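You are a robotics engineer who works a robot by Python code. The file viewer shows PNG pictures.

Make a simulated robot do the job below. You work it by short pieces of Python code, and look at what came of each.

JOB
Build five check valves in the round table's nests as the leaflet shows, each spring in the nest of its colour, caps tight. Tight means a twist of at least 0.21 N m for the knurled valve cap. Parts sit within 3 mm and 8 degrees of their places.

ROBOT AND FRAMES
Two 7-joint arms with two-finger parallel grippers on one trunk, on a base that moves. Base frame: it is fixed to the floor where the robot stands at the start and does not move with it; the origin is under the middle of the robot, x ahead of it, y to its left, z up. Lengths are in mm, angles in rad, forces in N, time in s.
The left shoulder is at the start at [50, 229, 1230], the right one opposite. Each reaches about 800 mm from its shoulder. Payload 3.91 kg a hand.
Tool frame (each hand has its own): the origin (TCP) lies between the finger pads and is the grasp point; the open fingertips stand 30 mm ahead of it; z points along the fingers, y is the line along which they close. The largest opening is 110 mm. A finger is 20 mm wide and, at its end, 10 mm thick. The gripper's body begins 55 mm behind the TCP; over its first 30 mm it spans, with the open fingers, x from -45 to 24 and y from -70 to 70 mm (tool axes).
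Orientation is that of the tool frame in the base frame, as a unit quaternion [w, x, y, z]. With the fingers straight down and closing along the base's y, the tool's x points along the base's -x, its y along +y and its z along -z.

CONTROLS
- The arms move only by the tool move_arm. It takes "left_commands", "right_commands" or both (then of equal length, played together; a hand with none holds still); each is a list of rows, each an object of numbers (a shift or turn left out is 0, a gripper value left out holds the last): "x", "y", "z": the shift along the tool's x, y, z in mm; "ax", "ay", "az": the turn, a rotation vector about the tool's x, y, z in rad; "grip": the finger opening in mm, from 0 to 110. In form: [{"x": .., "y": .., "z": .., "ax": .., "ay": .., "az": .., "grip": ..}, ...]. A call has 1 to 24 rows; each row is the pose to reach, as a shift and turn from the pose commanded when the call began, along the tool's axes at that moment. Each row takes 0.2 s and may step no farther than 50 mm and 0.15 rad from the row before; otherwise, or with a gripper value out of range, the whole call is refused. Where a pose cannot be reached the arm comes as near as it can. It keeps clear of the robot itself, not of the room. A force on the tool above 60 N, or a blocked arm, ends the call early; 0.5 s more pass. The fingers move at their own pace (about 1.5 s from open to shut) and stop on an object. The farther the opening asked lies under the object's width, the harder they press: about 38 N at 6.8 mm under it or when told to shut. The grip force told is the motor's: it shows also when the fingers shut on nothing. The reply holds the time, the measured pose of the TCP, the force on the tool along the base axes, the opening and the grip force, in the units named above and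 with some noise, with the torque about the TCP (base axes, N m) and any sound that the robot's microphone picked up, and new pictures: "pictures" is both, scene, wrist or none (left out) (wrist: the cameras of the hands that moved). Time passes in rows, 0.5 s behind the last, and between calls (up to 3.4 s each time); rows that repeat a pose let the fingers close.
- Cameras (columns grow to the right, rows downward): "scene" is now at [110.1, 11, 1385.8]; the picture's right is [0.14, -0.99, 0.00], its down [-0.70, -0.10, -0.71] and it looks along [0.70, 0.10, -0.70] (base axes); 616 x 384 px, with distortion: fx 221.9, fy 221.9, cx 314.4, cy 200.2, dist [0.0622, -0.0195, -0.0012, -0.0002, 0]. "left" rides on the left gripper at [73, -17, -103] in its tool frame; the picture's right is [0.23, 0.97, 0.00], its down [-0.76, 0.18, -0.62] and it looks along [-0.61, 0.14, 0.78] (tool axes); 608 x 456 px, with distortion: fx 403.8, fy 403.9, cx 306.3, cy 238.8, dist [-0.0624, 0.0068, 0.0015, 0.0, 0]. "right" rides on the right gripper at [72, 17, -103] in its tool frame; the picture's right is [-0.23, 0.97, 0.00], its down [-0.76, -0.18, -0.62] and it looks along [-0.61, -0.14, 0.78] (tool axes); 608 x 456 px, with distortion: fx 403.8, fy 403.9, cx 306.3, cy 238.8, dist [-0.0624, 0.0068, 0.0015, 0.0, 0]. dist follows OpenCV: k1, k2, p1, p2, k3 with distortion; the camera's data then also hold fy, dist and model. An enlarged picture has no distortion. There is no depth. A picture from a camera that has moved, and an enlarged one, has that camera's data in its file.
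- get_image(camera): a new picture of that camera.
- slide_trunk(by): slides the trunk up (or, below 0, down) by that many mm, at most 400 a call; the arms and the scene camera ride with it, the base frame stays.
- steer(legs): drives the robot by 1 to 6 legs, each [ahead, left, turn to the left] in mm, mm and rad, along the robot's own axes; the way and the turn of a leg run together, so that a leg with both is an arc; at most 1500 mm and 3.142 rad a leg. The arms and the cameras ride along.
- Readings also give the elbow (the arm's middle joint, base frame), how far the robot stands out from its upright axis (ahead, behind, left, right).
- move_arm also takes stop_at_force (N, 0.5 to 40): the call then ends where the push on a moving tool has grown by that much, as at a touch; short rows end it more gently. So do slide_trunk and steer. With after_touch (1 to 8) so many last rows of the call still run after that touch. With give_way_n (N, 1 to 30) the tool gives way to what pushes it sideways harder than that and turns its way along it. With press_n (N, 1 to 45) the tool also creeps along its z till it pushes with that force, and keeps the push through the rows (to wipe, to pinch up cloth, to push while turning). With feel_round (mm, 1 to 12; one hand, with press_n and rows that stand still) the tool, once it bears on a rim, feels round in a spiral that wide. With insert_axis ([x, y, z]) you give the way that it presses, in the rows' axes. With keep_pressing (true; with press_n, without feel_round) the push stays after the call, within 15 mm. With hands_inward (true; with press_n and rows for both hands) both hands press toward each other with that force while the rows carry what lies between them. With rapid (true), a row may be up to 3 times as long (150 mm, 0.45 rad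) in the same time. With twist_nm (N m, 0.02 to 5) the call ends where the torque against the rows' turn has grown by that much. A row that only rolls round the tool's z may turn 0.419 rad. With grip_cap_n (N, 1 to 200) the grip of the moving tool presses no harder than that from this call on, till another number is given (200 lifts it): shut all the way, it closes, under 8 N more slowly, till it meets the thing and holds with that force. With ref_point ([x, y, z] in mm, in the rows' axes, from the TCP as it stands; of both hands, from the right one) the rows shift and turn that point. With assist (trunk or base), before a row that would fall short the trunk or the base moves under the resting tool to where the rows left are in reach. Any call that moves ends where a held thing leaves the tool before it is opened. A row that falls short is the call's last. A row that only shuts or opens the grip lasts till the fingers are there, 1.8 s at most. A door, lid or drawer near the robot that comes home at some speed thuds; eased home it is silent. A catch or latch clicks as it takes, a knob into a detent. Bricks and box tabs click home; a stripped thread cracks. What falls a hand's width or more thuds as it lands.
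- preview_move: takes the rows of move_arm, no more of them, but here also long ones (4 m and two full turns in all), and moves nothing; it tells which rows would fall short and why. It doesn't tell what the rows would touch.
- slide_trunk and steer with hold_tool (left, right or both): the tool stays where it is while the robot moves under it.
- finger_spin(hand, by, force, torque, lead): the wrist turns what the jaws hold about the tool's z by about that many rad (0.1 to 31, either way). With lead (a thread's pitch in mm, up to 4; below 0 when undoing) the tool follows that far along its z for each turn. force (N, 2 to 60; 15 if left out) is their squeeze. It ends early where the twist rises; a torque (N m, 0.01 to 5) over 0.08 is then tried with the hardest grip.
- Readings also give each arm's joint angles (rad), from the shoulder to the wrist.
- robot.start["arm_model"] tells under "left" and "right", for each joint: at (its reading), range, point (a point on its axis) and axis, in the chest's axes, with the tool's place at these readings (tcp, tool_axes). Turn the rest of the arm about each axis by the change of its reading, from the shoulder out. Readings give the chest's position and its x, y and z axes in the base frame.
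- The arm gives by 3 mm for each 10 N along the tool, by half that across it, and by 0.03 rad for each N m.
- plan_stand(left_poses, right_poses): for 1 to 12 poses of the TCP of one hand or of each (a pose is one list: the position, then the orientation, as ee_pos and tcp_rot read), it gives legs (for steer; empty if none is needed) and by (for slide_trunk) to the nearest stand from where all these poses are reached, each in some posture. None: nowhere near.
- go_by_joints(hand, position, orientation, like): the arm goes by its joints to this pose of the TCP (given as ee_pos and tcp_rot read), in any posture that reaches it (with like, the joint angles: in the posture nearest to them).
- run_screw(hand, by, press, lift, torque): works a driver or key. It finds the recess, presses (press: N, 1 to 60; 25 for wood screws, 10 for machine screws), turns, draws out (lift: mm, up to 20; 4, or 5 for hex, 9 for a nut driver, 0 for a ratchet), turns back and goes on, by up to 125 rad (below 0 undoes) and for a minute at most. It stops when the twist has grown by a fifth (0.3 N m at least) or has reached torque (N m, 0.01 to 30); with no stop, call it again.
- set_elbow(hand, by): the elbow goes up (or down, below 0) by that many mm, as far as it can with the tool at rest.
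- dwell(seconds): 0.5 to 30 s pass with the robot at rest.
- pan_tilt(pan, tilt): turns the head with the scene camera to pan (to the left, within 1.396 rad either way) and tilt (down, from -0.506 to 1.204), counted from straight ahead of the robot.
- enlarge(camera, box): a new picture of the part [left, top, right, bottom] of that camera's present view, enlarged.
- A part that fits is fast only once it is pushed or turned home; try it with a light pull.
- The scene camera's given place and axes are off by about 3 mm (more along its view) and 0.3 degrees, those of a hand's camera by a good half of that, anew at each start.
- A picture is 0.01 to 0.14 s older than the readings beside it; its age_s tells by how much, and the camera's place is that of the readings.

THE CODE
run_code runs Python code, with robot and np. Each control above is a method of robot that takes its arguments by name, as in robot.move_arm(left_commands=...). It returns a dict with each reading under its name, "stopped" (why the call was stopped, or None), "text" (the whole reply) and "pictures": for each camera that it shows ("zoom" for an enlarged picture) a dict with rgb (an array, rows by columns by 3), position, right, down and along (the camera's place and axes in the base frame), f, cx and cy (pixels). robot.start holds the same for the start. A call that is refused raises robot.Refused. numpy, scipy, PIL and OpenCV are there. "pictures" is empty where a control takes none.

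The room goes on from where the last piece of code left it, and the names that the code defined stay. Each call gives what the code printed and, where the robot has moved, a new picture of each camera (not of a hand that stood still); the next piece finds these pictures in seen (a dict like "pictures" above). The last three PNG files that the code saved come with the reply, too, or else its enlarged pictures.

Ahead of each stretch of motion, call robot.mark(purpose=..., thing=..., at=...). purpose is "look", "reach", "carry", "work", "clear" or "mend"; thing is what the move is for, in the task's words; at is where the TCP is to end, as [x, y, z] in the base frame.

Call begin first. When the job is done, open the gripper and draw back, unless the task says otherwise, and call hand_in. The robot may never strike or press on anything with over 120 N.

Request:
begin()

```text
The code runs in /workdir/runs/start0.
t: 0.0
left_ee_pos: [313.2, 165.4, 1133.4]
left_tcp_rot: [0.0, -0.001, 1.0, 0.001]
left_ft_force: [0.2, 0.3, 0.6]
left_wrist_torque: [0.01, -0.01, -0.01]
left_grip_width: 110.3
left_gripper_force: 0.1
left_joint angles: [1.803, 0.887, -1.45, 2.3, -1.258, 1.693, -1.698]
left_elbow: [255.6, 458.5, 1280.2]
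right_ee_pos: [507.0, -187.0, 1115.3]
right_tcp_rot: [0.0, 0.0, 1.0, -0.001]
right_ft_force: [0.5, 1.1, 1.5]
right_wrist_torque: [0.01, -0.01, -0.01]
right_grip_width: 109.9
right_gripper_force: 0.2
right_joint angles: [1.459, 0.621, -1.169, 1.543, -1.676, 1.904, -2.255]
right_elbow: [309.7, -390.4, 1210.2]
trunk travel left (down, up): [-450.0, 53.0]
robot x, y, heading: [2.2, -0.1, -0.001]
stands out: [555.0, 295.0, 518.0, 466.0]
chest position: [-0.3, -0.4, 1230.8]
chest axes: [[1.0, 0.0, 0.0], [0.0, 1.0, 0.0], [0.0, 0.0, 1.0]]
head pan, tilt: [0.136, 0.78]
at 0 s; pictures: scene, right, left
```

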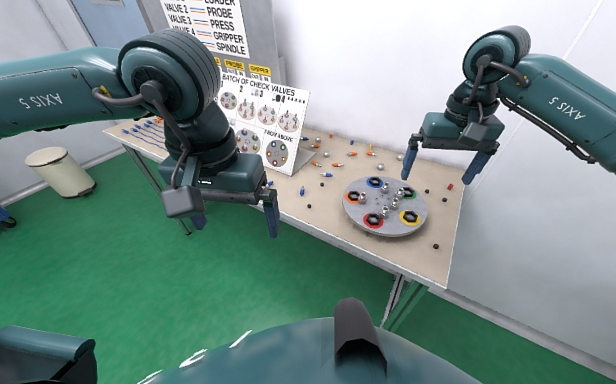

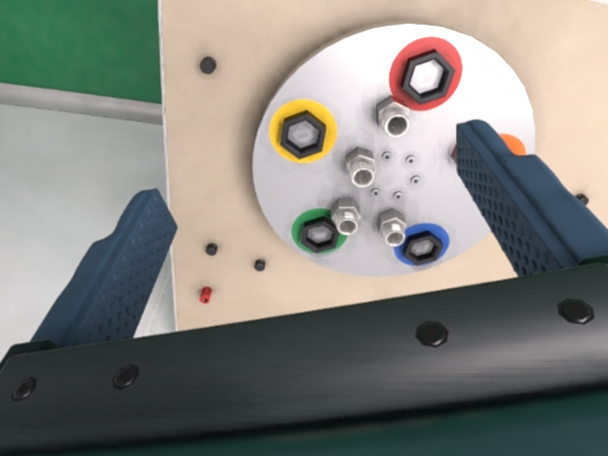

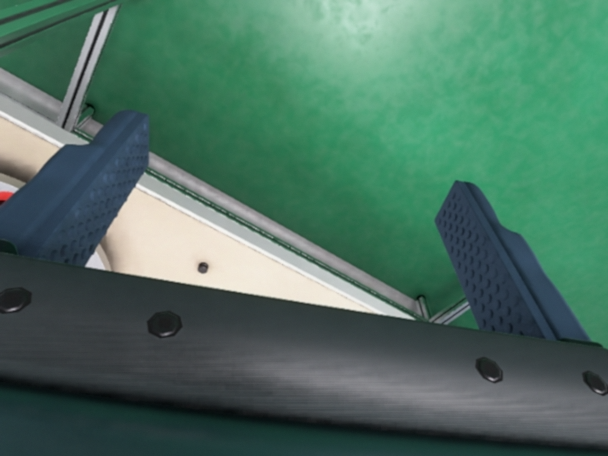

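```python
from PIL import Image
import cv2, os
def save(p,name,scale=1):
    im=Image.fromarray(p['rgb'] if isinstance(p,dict) else p)
    if scale!=1: im=im.resize((int(im.width*scale),int(im.height*scale)),Image.LANCZOS)
    im.save(name)
print(robot.start.keys())
a=robot.enlarge(camera='scene',box=[205,65,325,185]); save(a['pictures']['zoom'],'z1.png')
b=robot.enlarge(camera='scene',box=[330,155,470,260]); save(b['pictures']['zoom'],'z2.png')
c=robot.enlarge(camera='scene',box=[260,110,480,270]); save(c['pictures']['zoom'],'z3.png')
print({k:v for k,v in a['pictures']['zoom'].items() if k!='rgb'}, a['pictures']['zoom']['rgb'].shape)
print(robot.start['arm_model'])
print({k:v for k,v in robot.start['pictures']['right'].items() if k!='rgb'})
```

```text
dict_keys(['stopped', 'text', 't', 'left_ee_pos', 'left_tcp_rot', 'left_ft_force', 'left_wrist_torque', 'left_grip_width', 'left_gripper_force', 'left_joint angles', 'left_elbow', 'right_ee_pos', 'right_tcp_rot', 'right_ft_force', 'right_wrist_torque', 'right_grip_width', 'right_gripper_force', 'right_joint angles', 'right_elbow', 'trunk travel left (down, up)', 'robot x, y, heading', 'stands out', 'chest position', 'chest axes', 'head pan, tilt', 'pictures', 'arm_model'])
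{'position': array([ 110.1,   11. , 1385.8]), 'right': array([ 0.1354, -0.9908,  0.    ]), 'down': array([-0.6965, -0.0951, -0.7112]), 'along': array([ 0.7047,  0.0963, -0.703 ]), 'f': 727.7, 'cx': 467.3, 'cy': 433.8, 'age_s': 0.026} (385, 616, 3)
{'left': {'at': [1.80345, 0.88663, -1.44985, 2.30087, -1.25856, 1.69262, -1.69768], 'range': [[-1.15192, 2.96706], [-0.40143, 2.56563], [-2.56563, 2.56563], [0.03491, 2.51327], [-2.86234, 2.86234], [-2.00713, 2.00713], [-3.00197, 3.00197]], 'point': [[50.0, 164.6, 0.0], [50.0, 229.0, 0.0], [107.2, 301.1, 13.5], [255.1, 456.7, 51.1], [286.0, 365.4, 68.9], [311.9, 164.6, 93.9], [311.9, 164.5, 38.9]], 'axis': [[0.0, -1.0, 0.0], [-0.2305, 0.0, 0.9731], [-0.615, -0.775, -0.1457], [0.3198, -0.0763, -0.9444], [-0.1269, 0.9843, -0.1225], [0.9918, 0.1279, 0.0003], [-0.0004, 0.0009, 1.0]], 'slides': [False, False, False, False, False, False, False], 'tcp': [312.0, 164.4, -96.1], 'tool_axes': [[-1.0, -0.0013, -0.0004], [-0.0013, 1.0, -0.0009], [0.0004, -0.0009, -1.0]]}, 'right': {'at': [1.45997, 0.62099, -1.16902, 1.54357, -1.67552, 1.90381, -2.25479], 'range': [[-1.15192, 2.96706], [-0.40143, 2.56563], [-2.56563, 2.56563], [0.03491, 2.51327], [-2.86234, 2.86234], [-2.00713, 2.00713], [-3.00197, 3.00197]], 'point': [[50.0, -164.6, 0.0], [50.0, -229.0, 0.0], [125.2, -283.1, -8.4], [312.1, -394.4, -21.3], [385.3, -336.1, 8.1], [507.1, -186.7, 74.8], [507.1, -186.7, 19.8]], 'axis': [[0.0, -1.0, 0.0], [-0.1107, 0.0, -0.9939], [0.8083, -0.5818, -0.09], [-0.1243, -0.3181, 0.9399], [0.5973, 0.7324, 0.3269], [-0.775, 0.632, 0.0001], [0.0, 0.0001, -1.0]], 'slides': [False, False, False, False, False, False, False], 'tcp': [507.1, -186.7, -115.2], 'tool_axes': [[-1.0, 0.0001, 0.0], [0.0001, 1.0, 0.0001], [0.0, 0.0001, -1.0]]}}
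{'position': array([ 434.5, -170.1, 1217.2]), 'right': array([0.2261, 0.9741, 0.0011]), 'down': array([ 0.7613, -0.1774,  0.6236]), 'along': array([ 0.6077, -0.1402, -0.7817]), 'f': 403.8, 'cx': 306.3, 'cy': 238.8, 'fy': 403.9, 'dist': array([-0.0624,  0.0068,  0.0015,  0.    ,  0.    ]), 'model': 'radial', 'age_s': 0.036}
at 0 s; pictures: z1.png, z2.png, z3.png
```

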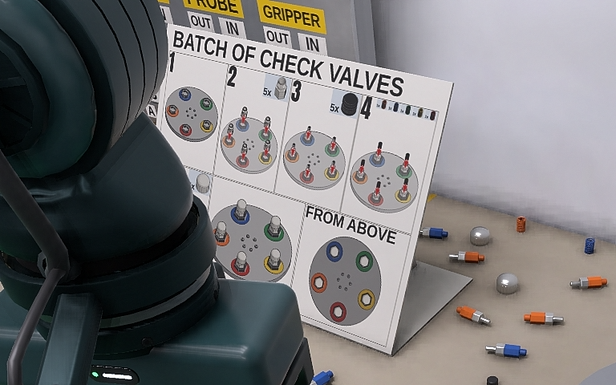

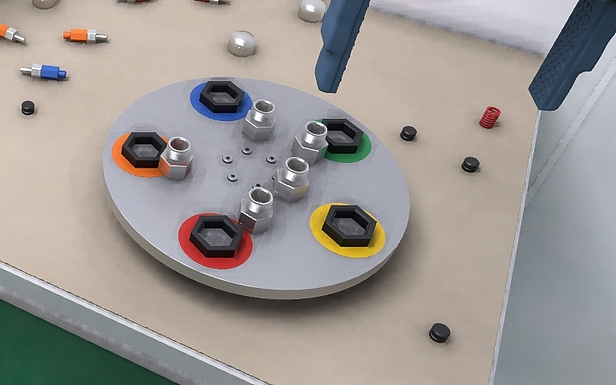

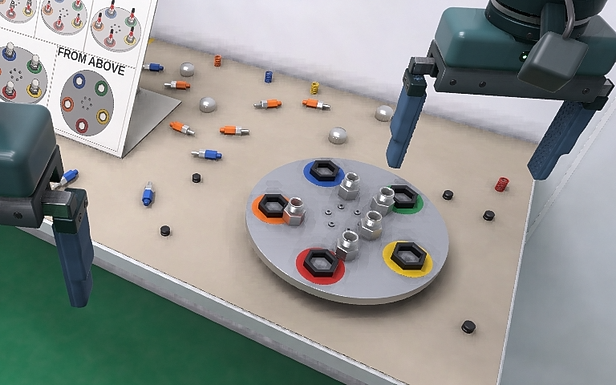

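```python
def zoom(cam,box,name,scale=1):
    a=robot.enlarge(camera=cam,box=list(box)); p=a['pictures']['zoom']; save(p,name,scale); return p
zoom('scene',[222,78,272,128],'z1.png',2)
zoom('scene',[260,85,310,135],'z2.png',2)
zoom('scene',[225,115,300,175],'z3.png',2)
```

```text
at 0 s; pictures: z1.png, z2.png, z3.png
```

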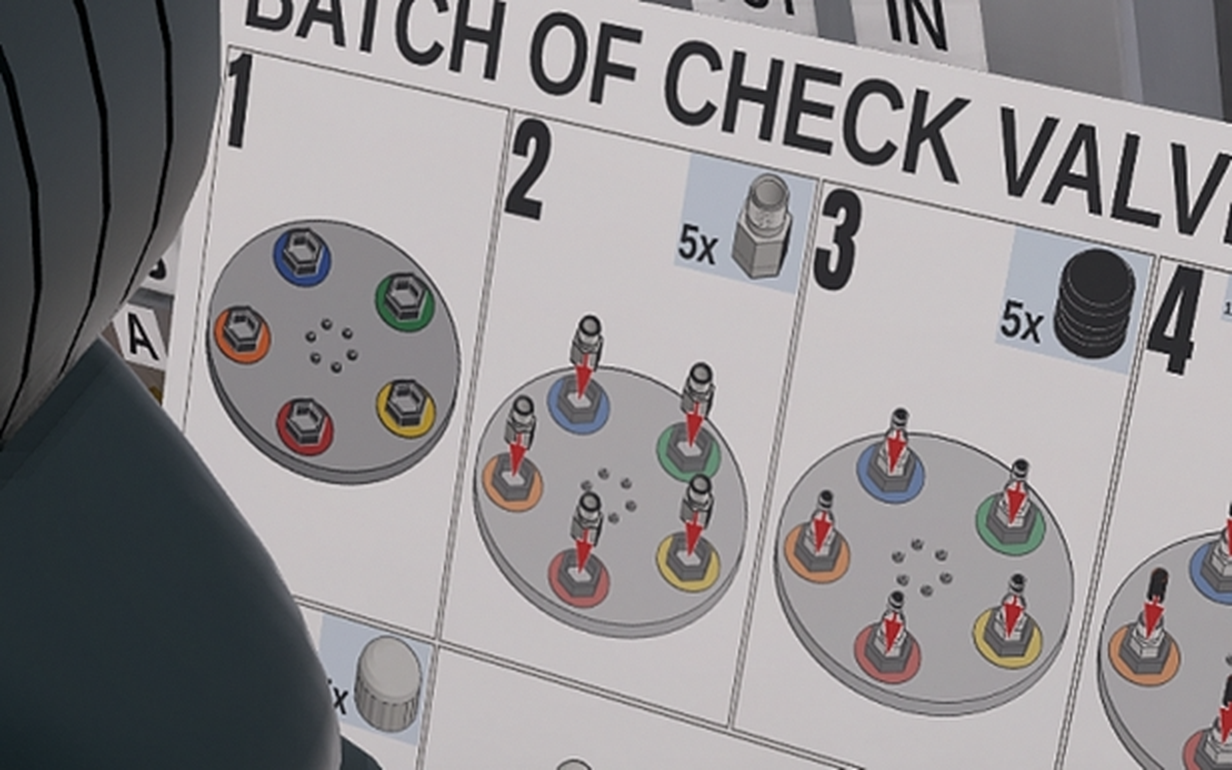

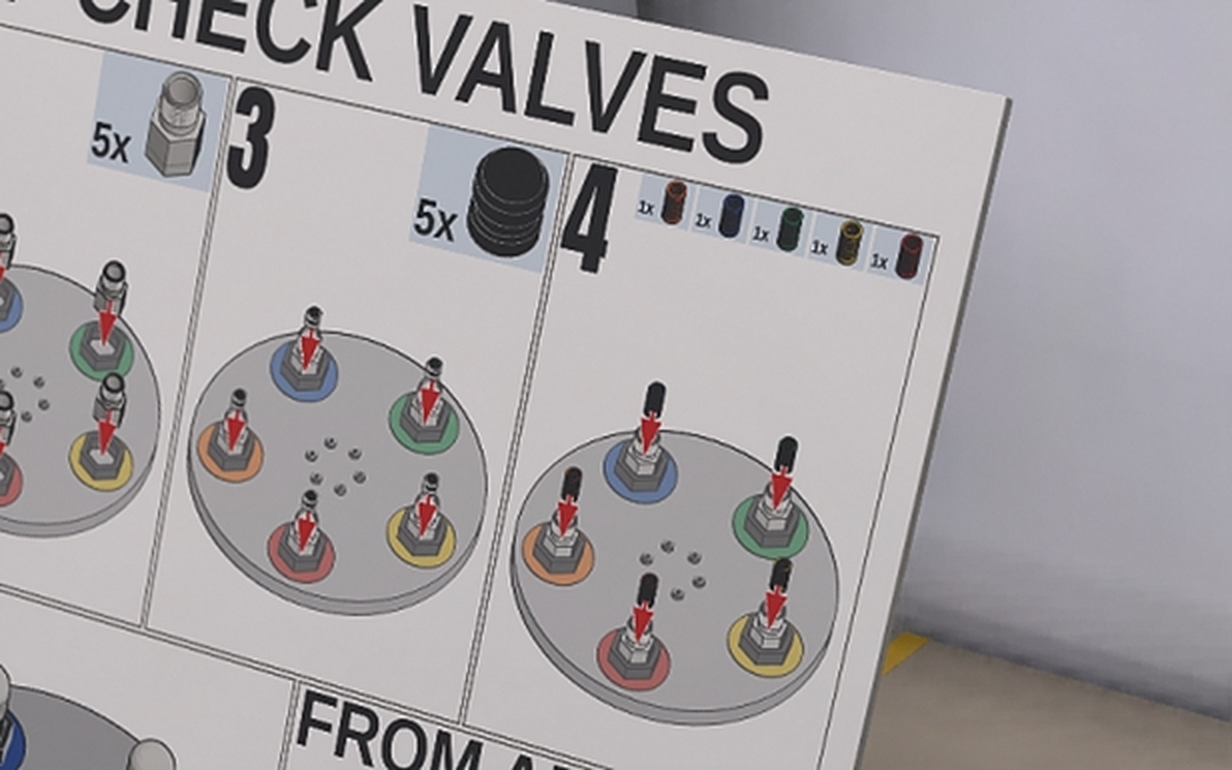

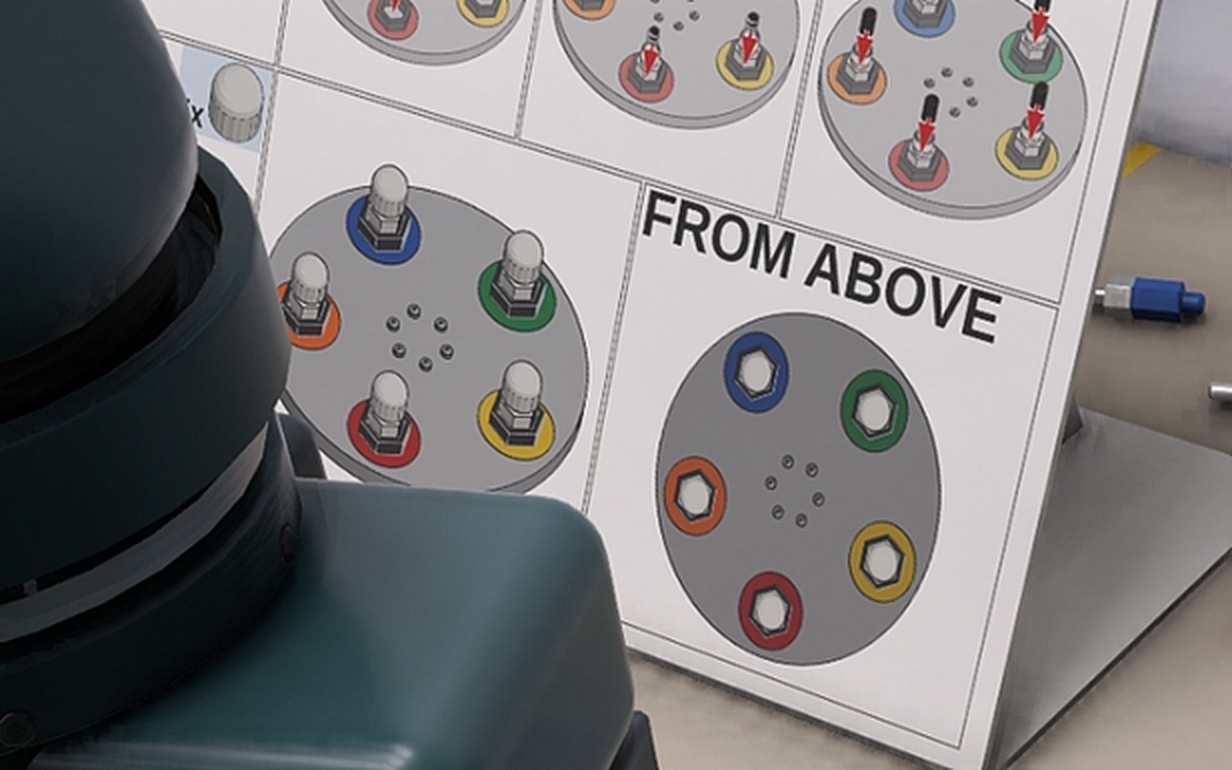

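```python
Z={}
Z['a']=zoom('scene',[295,120,375,170],'z1.png',2)
Z['b']=zoom('scene',[355,130,435,180],'z2.png',2)
Z['c']=zoom('scene',[260,165,340,215],'z3.png',2)
```

```text
at 0 s; pictures: z1.png, z2.png, z3.png
```

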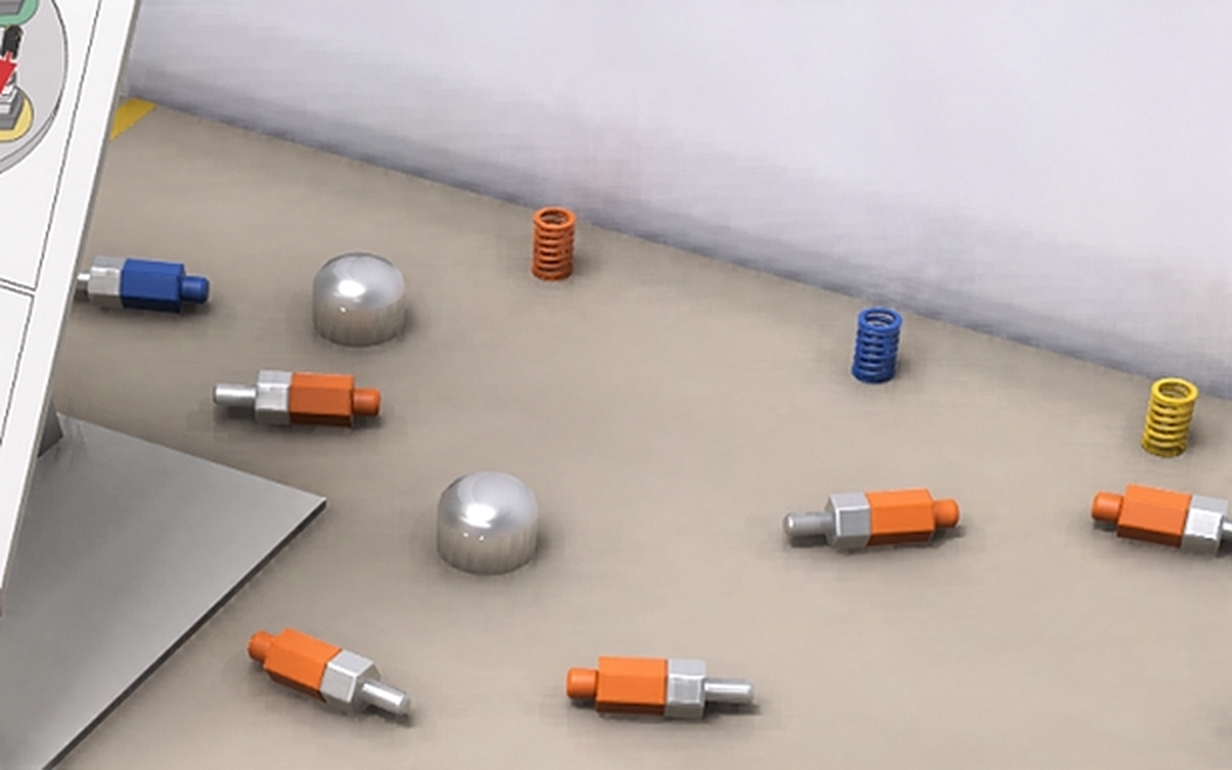

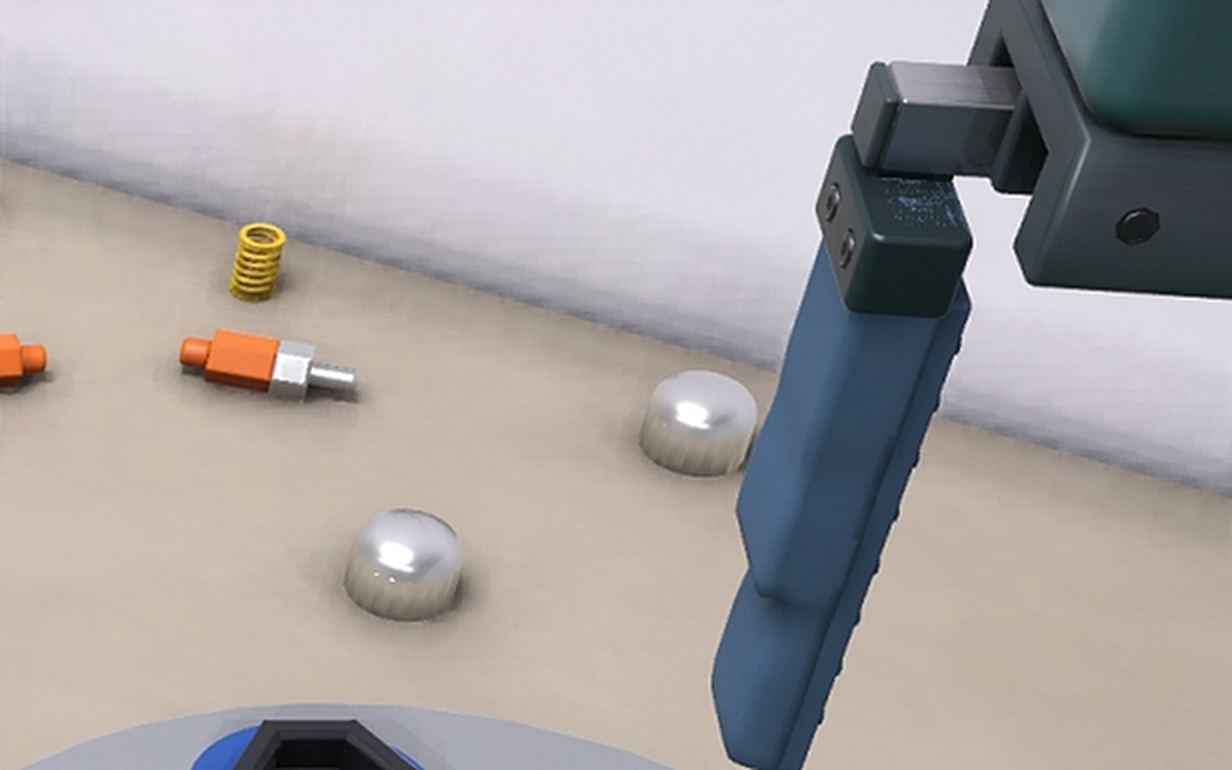

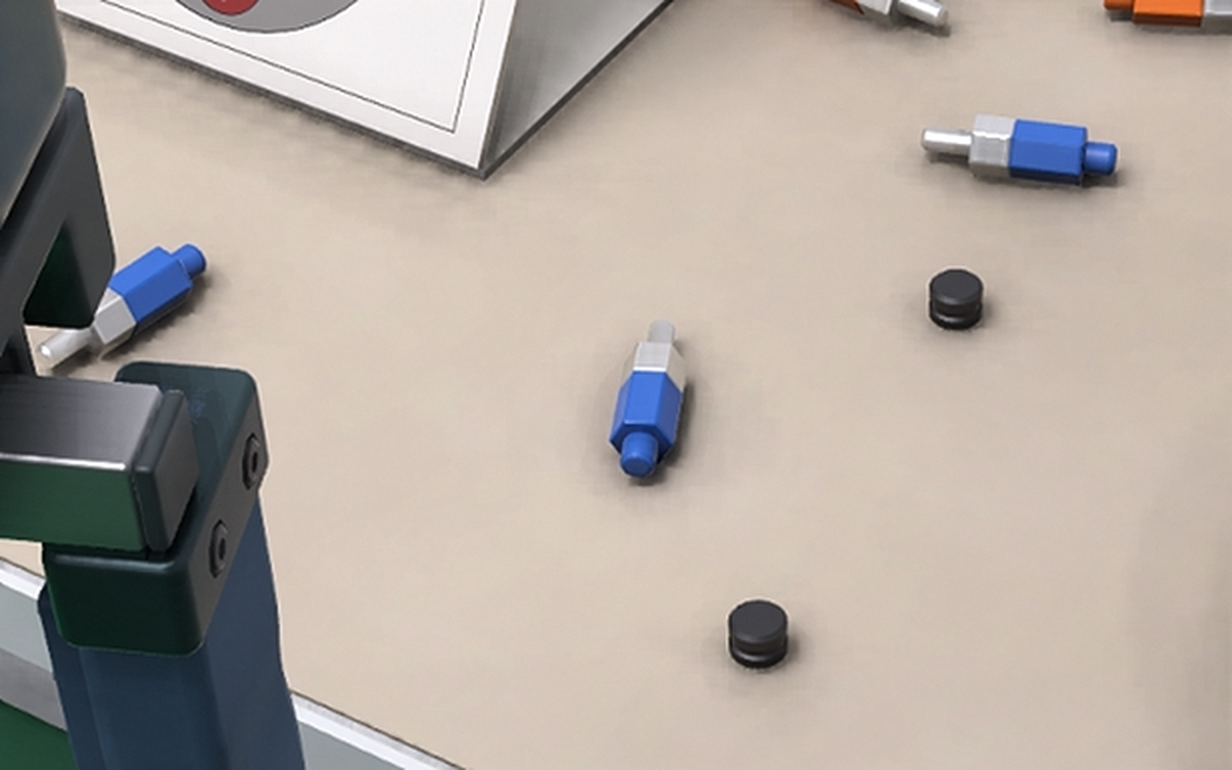

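```python
Z['r1']=zoom('right',[260,20,540,280],'z1.png',2)
Z['r2']=zoom('right',[170,220,290,320],'z2.png',2)
Z['d']=zoom('scene',[335,168,435,240],'z3.png',2)
```

```text
at 0 s; pictures: z1.png, z2.png, z3.png
```

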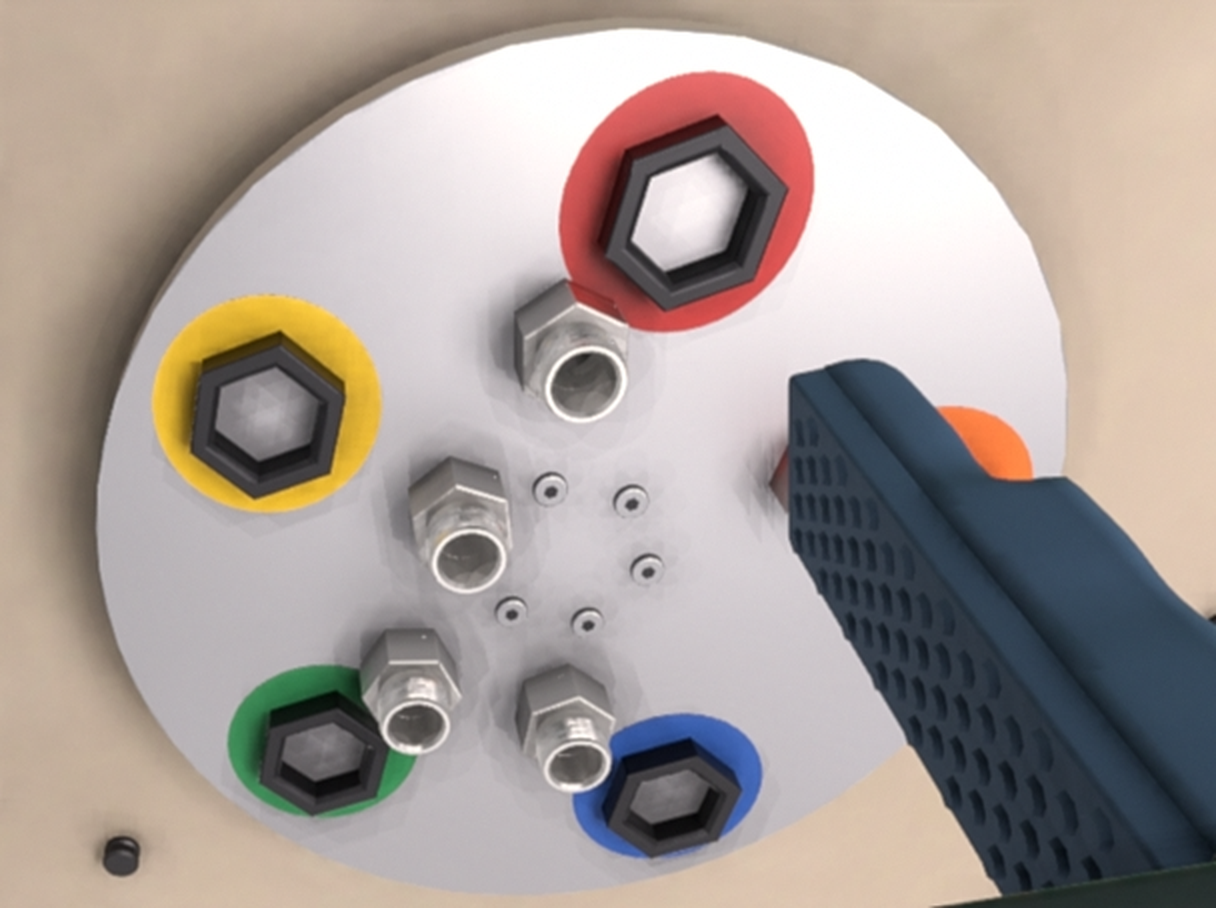

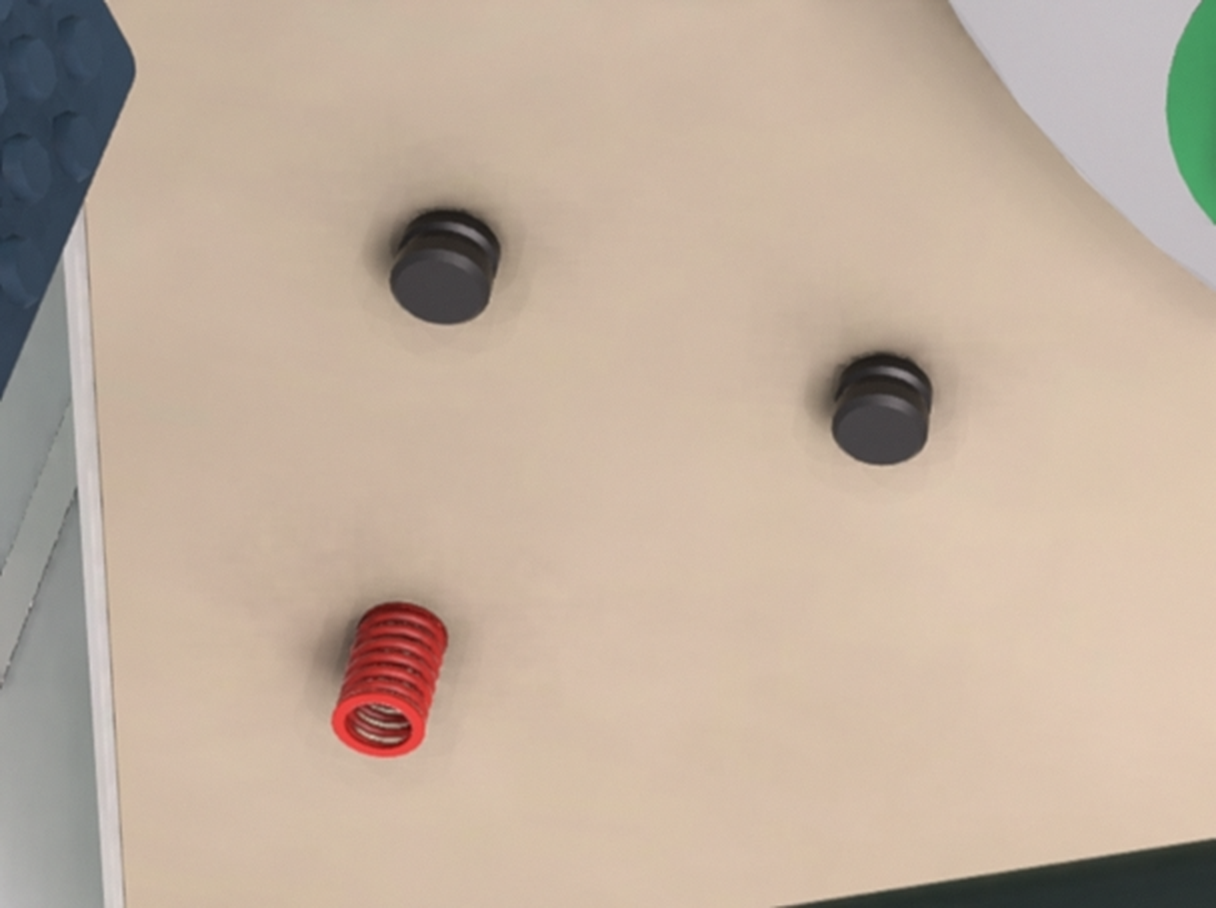

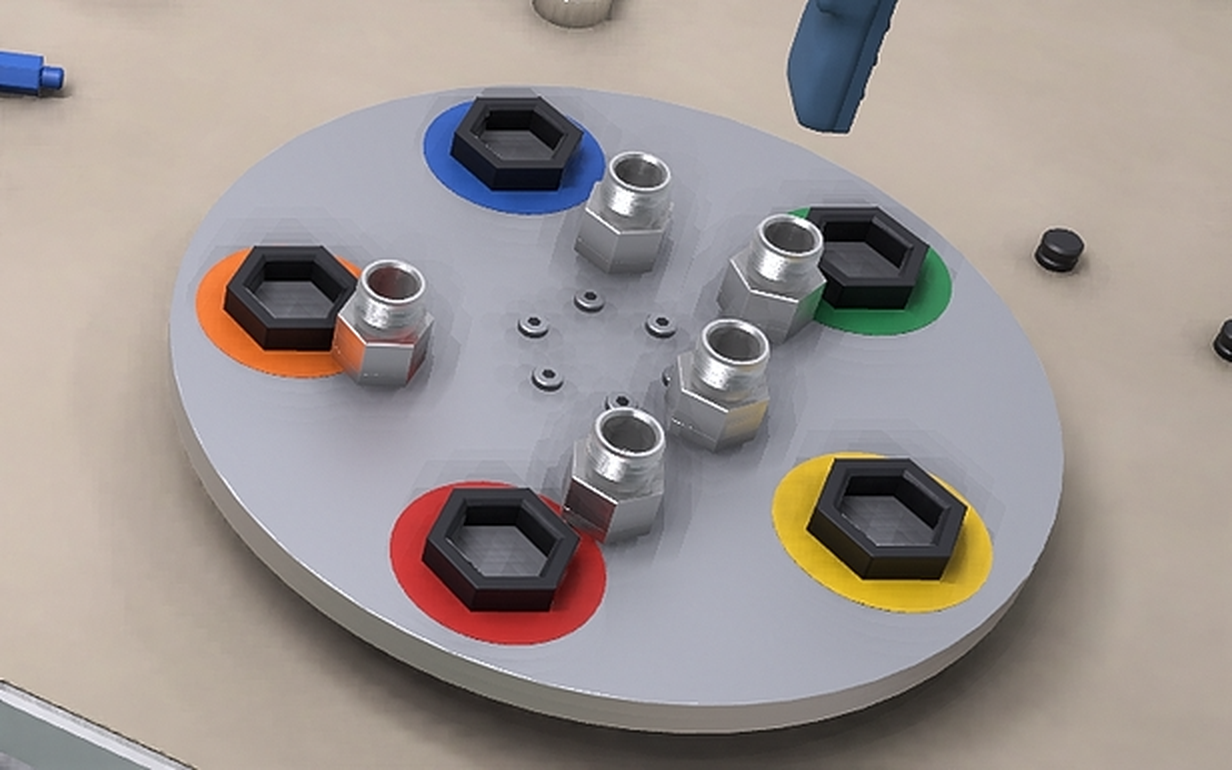

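```python
Z['e']=zoom('scene',[95,105,195,170],'z1.png',2)
Z['f']=zoom('scene',[395,145,475,205],'z2.png',2)
Z['g']=zoom('scene',[380,195,470,295],'z3.png',2)
```

```text
at 0 s; pictures: z1.png, z2.png, z3.png
```

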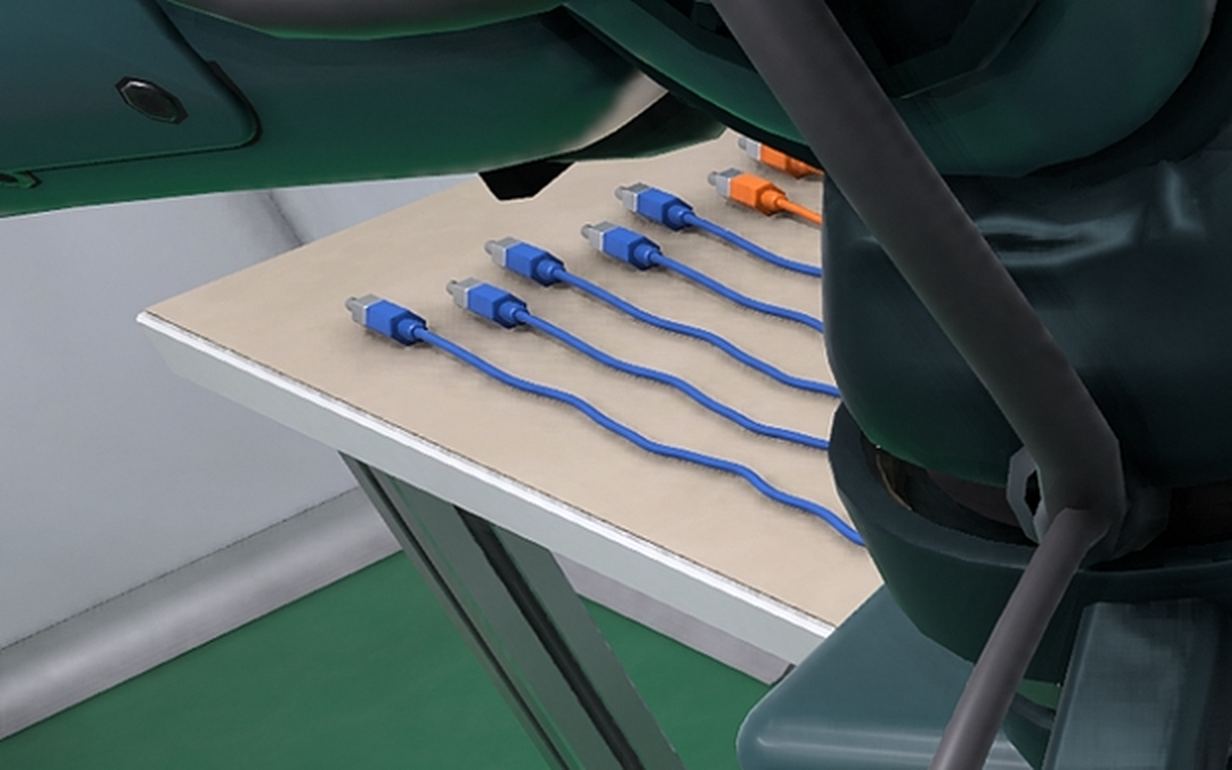

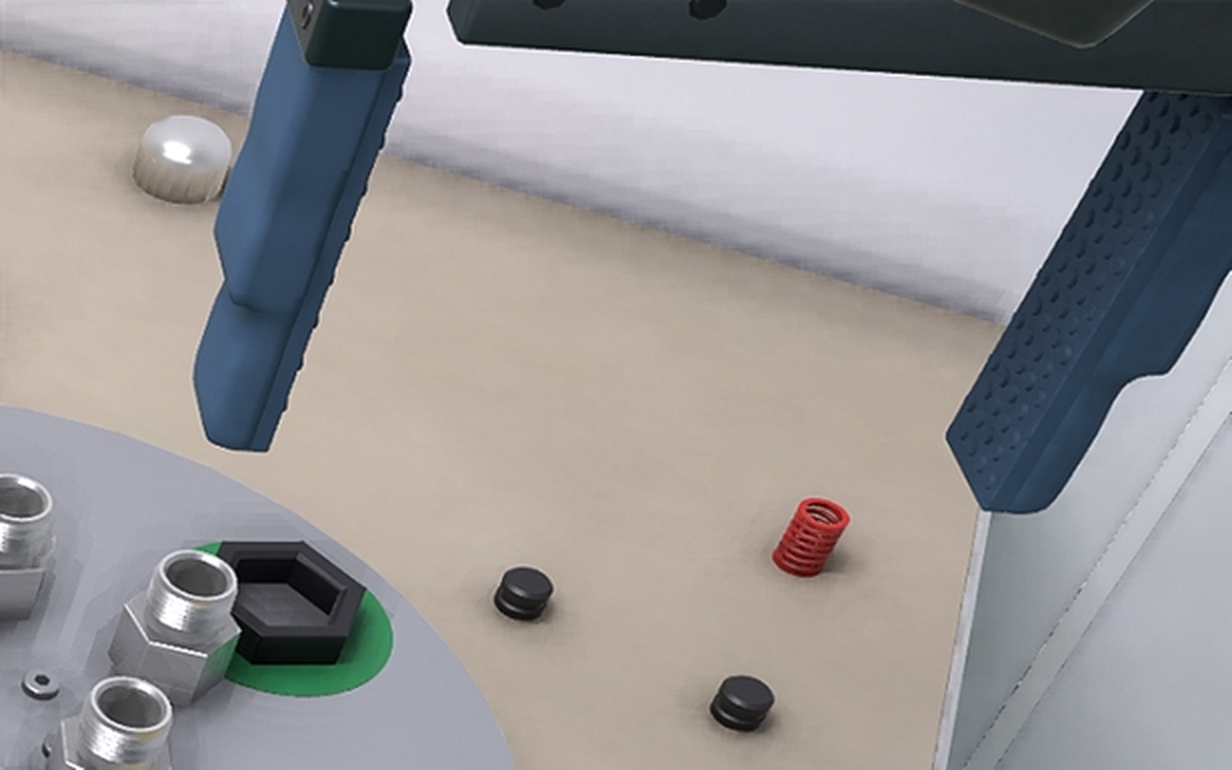

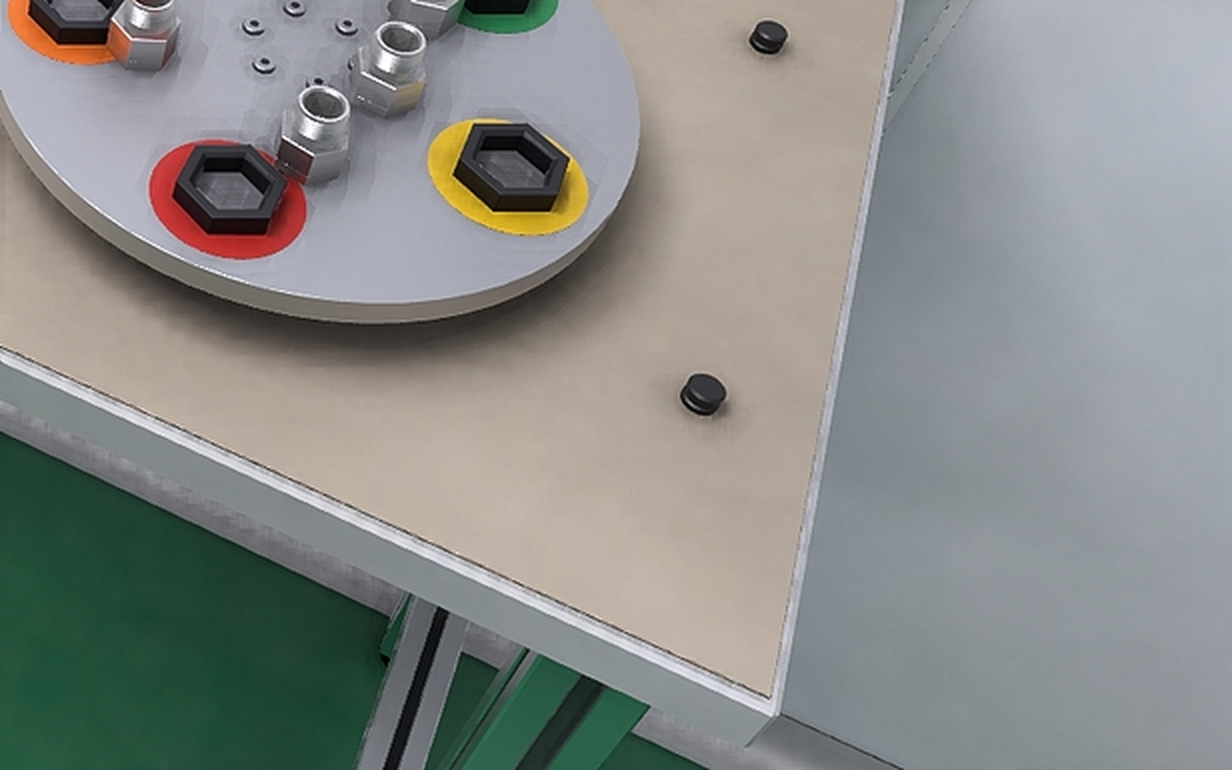

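```python
from scipy.spatial.transform import Rotation as Rot
from scipy.optimize import least_squares
np.set_printoptions(precision=2,suppress=True,linewidth=160)
def ray(p,u,v):
    f=p['f']; fy=p.get('fy',f)
    if 'dist' in p and p['dist'] is not None:
        K=np.array([[f,0,p['cx']],[0,fy,p['cy']],[0,0,1.]])
        x,y=cv2.undistortPointsIter(np.array([[[u,v]]],float),K,np.array(p['dist'],float),None,None,(3,50,1e-9))[0,0]
    else: x,y=(u-p['cx'])/f,(v-p['cy'])/fy
    d=np.array(p['right'])*x+np.array(p['down'])*y+np.array(p['along'])
    return np.array(p['position'],float),d/np.linalg.norm(d)
def proj(p,X):
    X=np.atleast_2d(X)-np.array(p['position']); f=p['f']; fy=p.get('fy',f)
    z=X@p['along']; x=X@p['right']/z; y=X@p['down']/z
    if 'dist' in p and p['dist'] is not None:
        k1,k2,p1,p2,k3=p['dist']; r2=x*x+y*y; g=1+k1*r2+k2*r2*r2+k3*r2**3
        x,y=x*g+2*p1*x*y+p2*(r2+2*x*x), y*g+p1*(r2+2*y*y)+2*p2*x*y
    return np.stack([f*x+p['cx'],fy*y+p['cy']],1)
def onz(p,u,v,z):
    o,d=ray(p,u,v); return o+d*(z-o[2])/d[2]
def tri(rs):
    A=np.zeros((3,3));b=np.zeros(3)
    for o,d in rs:
        M=np.eye(3)-np.outer(d,d);A+=M;b+=M@o
    X=np.linalg.solve(A,b)
    return X,[float(np.linalg.norm(np.cross(X-o,d))) for o,d in rs]
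def r2(p,u,v,s=2): return ray(p,(u+.5)/s-.5,(v+.5)/s-.5)
def o2(p,u,v,z,s=2): return onz(p,(u+.5)/s-.5,(v+.5)/s-.5,z)
pairs={'screwA':((547,377),(631,500)),'screwB':((533,324),(647,569)),'screwC':((589,299),(588,622)),'screwD':((660,324),(511,611)),
'bodyR':((630,433),(585,382)),'bodyY':((736,342),(468,559)),'bodyG':((791,236),(415,726)),'bodyB':((640,172),(577,764)),
'nestR':((501,538),(697,217)),'nestY':((887,507),(268,420)),'nestB':((517,132),(672,806))}
for k,(a,b) in pairs.items(): print(k,*tri([r2(Z['d'],*a),r2(Z['r1'],*b)]))
print('pop',*tri([r2(Z['f'],525,582),r2(Z['r2'],881,429)]))
print('pop',*tri([r2(Z['f'],745,691),r2(Z['r2'],441,287)]))
print('spr top',*tri([r2(Z['f'],824,513),r2(Z['r2'],379,723)]))
print('spr bot',*tri([r2(Z['f'],797,560),r2(Z['r2'],402,635)]))
```

```text
screwA [ 618.6  -117.74  892.82] [1.018936784591832, 1.0189367845919883]
screwB [ 640.36 -114.98  893.16] [1.0885433498170425, 1.0885433498171033]
screwC [ 653.73 -132.26  893.19] [1.2126516588147251, 1.2126516588147926]
screwD [ 646.02 -152.7   892.42] [0.9244672930612635, 0.9244672930611346]
bodyR [ 569.78 -130.66  922.19] [0.9190442010975822, 0.9190442010974935]
bodyY [ 609.09 -162.92  922.29] [0.924541865726813, 0.9245418657269905]
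bodyG [ 657.28 -184.31  921.71] [1.1204834826937304, 1.1204834826936771]
bodyB [ 678.59 -142.84  923.65] [1.2607649064465205, 1.2607649064462823]
nestR [546.54 -99.58 900.86] [0.6938571696689495, 0.6938571696688074]
nestY [ 572.81 -204.77  899.5 ] [0.2965572468220333, 0.29655724682203705]
nestB [ 721.25 -113.64  900.55] [0.8956656091396171, 0.8956656091396686]
pop [ 746.62 -301.51  853.93] [0.9924486702467343, 0.9924486702469485]
pop [ 710.76 -350.64  852.73] [0.6832219537690043, 0.6832219537689155]
spr top [ 779.67 -386.15  860.25] [1.1353848718620385, 1.135384871862265]
spr bot [ 780.46 -386.57  842.06] [1.0222983776998746, 1.022298377699898]
at 0 s; pictures: none, as the robot has not moved
```

```python
TZ=842.5
for n,k,u,v in [('sprO','a',552,268),('sprB','a',874,370),('sprY','a',1165,443),('cap1','a',359,320),('cap2','a',487,546),('cap3','b',404,590),('cap4','b',695,447),('pop1','c',956,315),('pop2','c',758,652),('pop5','g',702,400),('corner','g',775,700),('edge','g',0,347),('cornerfar','f',1003,322),('faredge','a',140,95),('leafL','c',484,176),('leafbase','a',326,500),('farleft','e',140,314)]:
    print(n,o2(Z[k],u,v,TZ))
S=robot.start['pictures']['scene']
def topdown(p,z,x0,x1,y0,y1,s):
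    xs=np.arange(x1,x0,-1/s); ys=np.arange(y1,y0,-1/s)
    X,Y=np.meshgrid(xs,ys,indexing='ij')
    P=np.stack([X.ravel(),Y.ravel(),np.full(X.size,z)],1)
    uv=proj(p,P).reshape(X.shape+(2,)).astype(np.float32)
    return cv2.remap(p['rgb'],uv[...,0],uv[...,1],cv2.INTER_CUBIC)
w=robot.enlarge(camera='scene',box=[220,100,480,300])['pictures']['zoom']
im=topdown(w,TZ,300,1200,-550,550,1)
for x in range(300,1200,100):
    cv2.line(im,(0,1200-x),(1100,1200-x),(255,255,0),1); cv2.putText(im,str(x),(0,1200-x),0,.5,(255,0,0))
for y in range(-500,550,100):
    cv2.line(im,(550-y,0),(550-y,900),(255,255,0),1); cv2.putText(im,str(y),(550-y,15),0,.5,(255,0,0))
save(im,'z1.png')
```

```text
sprO [1092.64   65.26  842.5 ]
sprB [1044.75  -36.17  842.5 ]
sprY [1015.18 -121.49  842.5 ]
cap1 [1052.84  121.5   842.5 ]
cap2 [934.58  70.41 842.5 ]
cap3 [ 871.18 -154.58  842.5 ]
cap4 [ 949.06 -239.17  842.5 ]
pop1 [736.19  67.56 842.5 ]
pop2 [618.63  97.99 842.5 ]
pop5 [ 514.25 -280.32  842.5 ]
corner [ 399.   -275.95  842.5 ]
edge [502.86 -22.83 842.5 ]
cornerfar [ 904.39 -482.04  842.5 ]
faredge [1189.93  213.27  842.5 ]
leafL [773.35 191.88 842.5 ]
leafbase [951.77 118.49 842.5 ]
farleft [ 987.41 1156.43  842.5 ]
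at 0 s; pictures: z1.png
```

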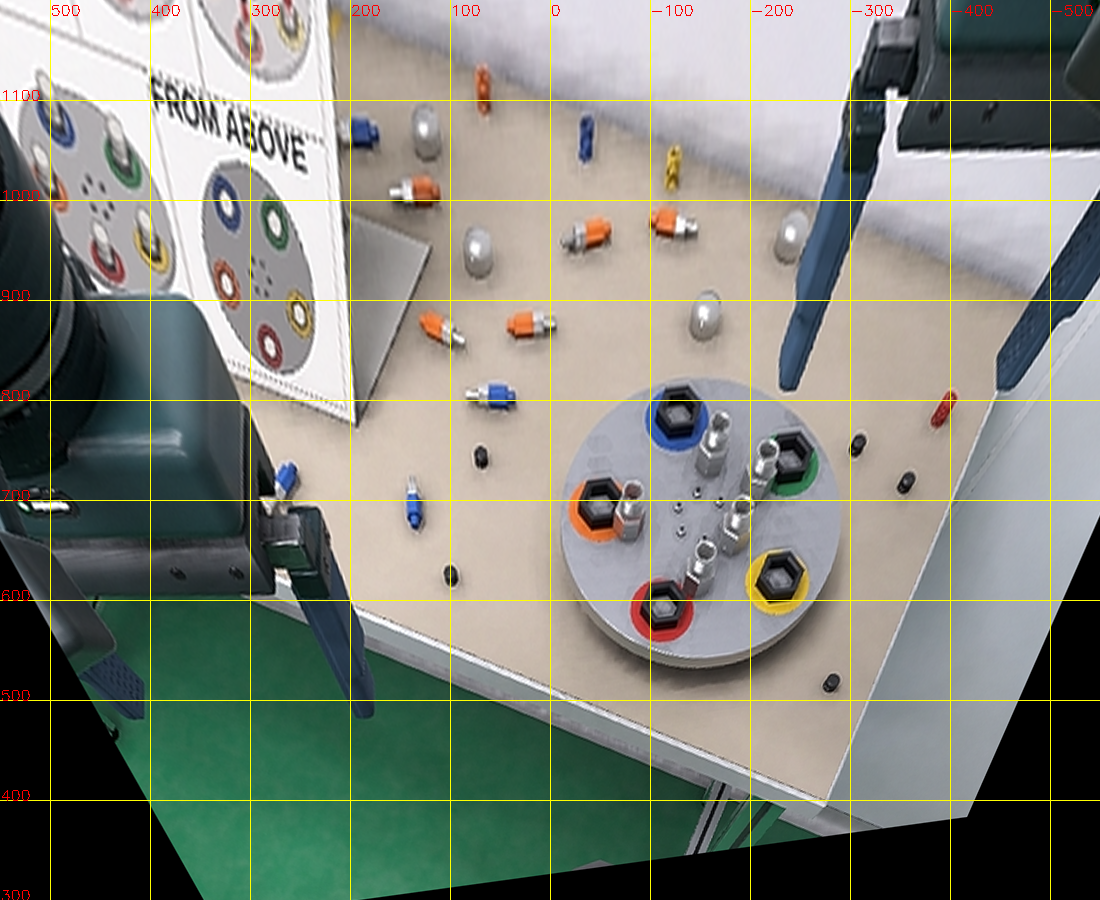

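```python
C0=np.array([399.,-276.]); 
e1=np.array([987.41,1156.43])-C0; print(np.degrees(np.arctan2(e1[0],e1[1])))
TH=np.radians(-22.3); Nn=np.array([np.cos(TH),np.sin(TH)]); Tt=np.array([-np.sin(TH),np.cos(TH)])
def uv(p): d=np.array(p[:2])-C0; return np.array([d@Nn,d@Tt])
def xy(u,v): return C0+u*Nn+v*Tt
def q2R(q): return Rot.from_quat([q[1],q[2],q[3],q[0]]).as_matrix()
def R2q(R):
    q=Rot.from_matrix(R).as_quat(); return [float(q[3]),float(q[0]),float(q[1]),float(q[2])]
def Rz(a): return Rot.from_rotvec([0,0,a]).as_matrix()
def Ry(a): return Rot.from_rotvec([0,a,0]).as_matrix()
RD=np.diag([-1.,1,-1])
def ori(yaw,tilt=0): # yaw: heading that the hand faces; tilt: fingers point forward by this much
    return Rz(yaw)@Ry(-tilt)@RD
print(ori(0,.5)[:,2])
def pose(p,R): return [float(x) for x in p]+R2q(R)
for name,ps in [('table',[pose([721,-113,950],ori(TH)),pose([546,-99,950],ori(TH)),pose([680,-215,950],ori(TH))]),
  ('sprO down',[pose([1093,65,885],ori(TH))]),('sprO 30',[pose([1078,71,880],ori(TH,.52))]),('sprO 45',[pose([1072,73,875],ori(TH,.78))])]:
    r=robot.plan_stand(right_poses=ps); print(name,r['text'] if r else r)
    r=robot.plan_stand(left_poses=ps); print(name,'L',r['text'] if r else r)
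print(uv([0,0]))
zoom('left',[0,0,608,456],'z1.png',2)
zoom('scene',[330,230,616,384],'z2.png',2)
zoom('scene',[250,0,616,230],'z3.png',2)
```

```text
22.331754949967397
[ 0.48  0.   -0.88]
table legs: [[225.0, 75.0, 0.0]]
by: 0.0
table L legs: [[150.0, -75.0, 0.0], [0.0, 0.0, -0.524]]
by: 0.0
sprO down legs: [[450.0, 375.0, 0.0], [0.0, 0.0, 1.047]]
by: -100.0
sprO down L legs: [[375.0, 225.0, 0.0], [0.0, 0.0, -1.047]]
by: -100.0
sprO 30 legs: [[450.0, 375.0, 0.0]]
by: -200.0
sprO 30 L legs: [[300.0, 75.0, 0.0], [0.0, 0.0, -1.047]]
by: -100.0
sprO 45 legs: [[375.0, 225.0, 0.0], [0.0, 0.0, 0.262]]
by: -100.0
sprO 45 L legs: [[375.0, 150.0, 0.0], [0.0, 0.0, -0.524]]
by: -100.0
[-473.89  103.95]
at 0 s; pictures: scene, z1.png, z2.png, z3.png
```

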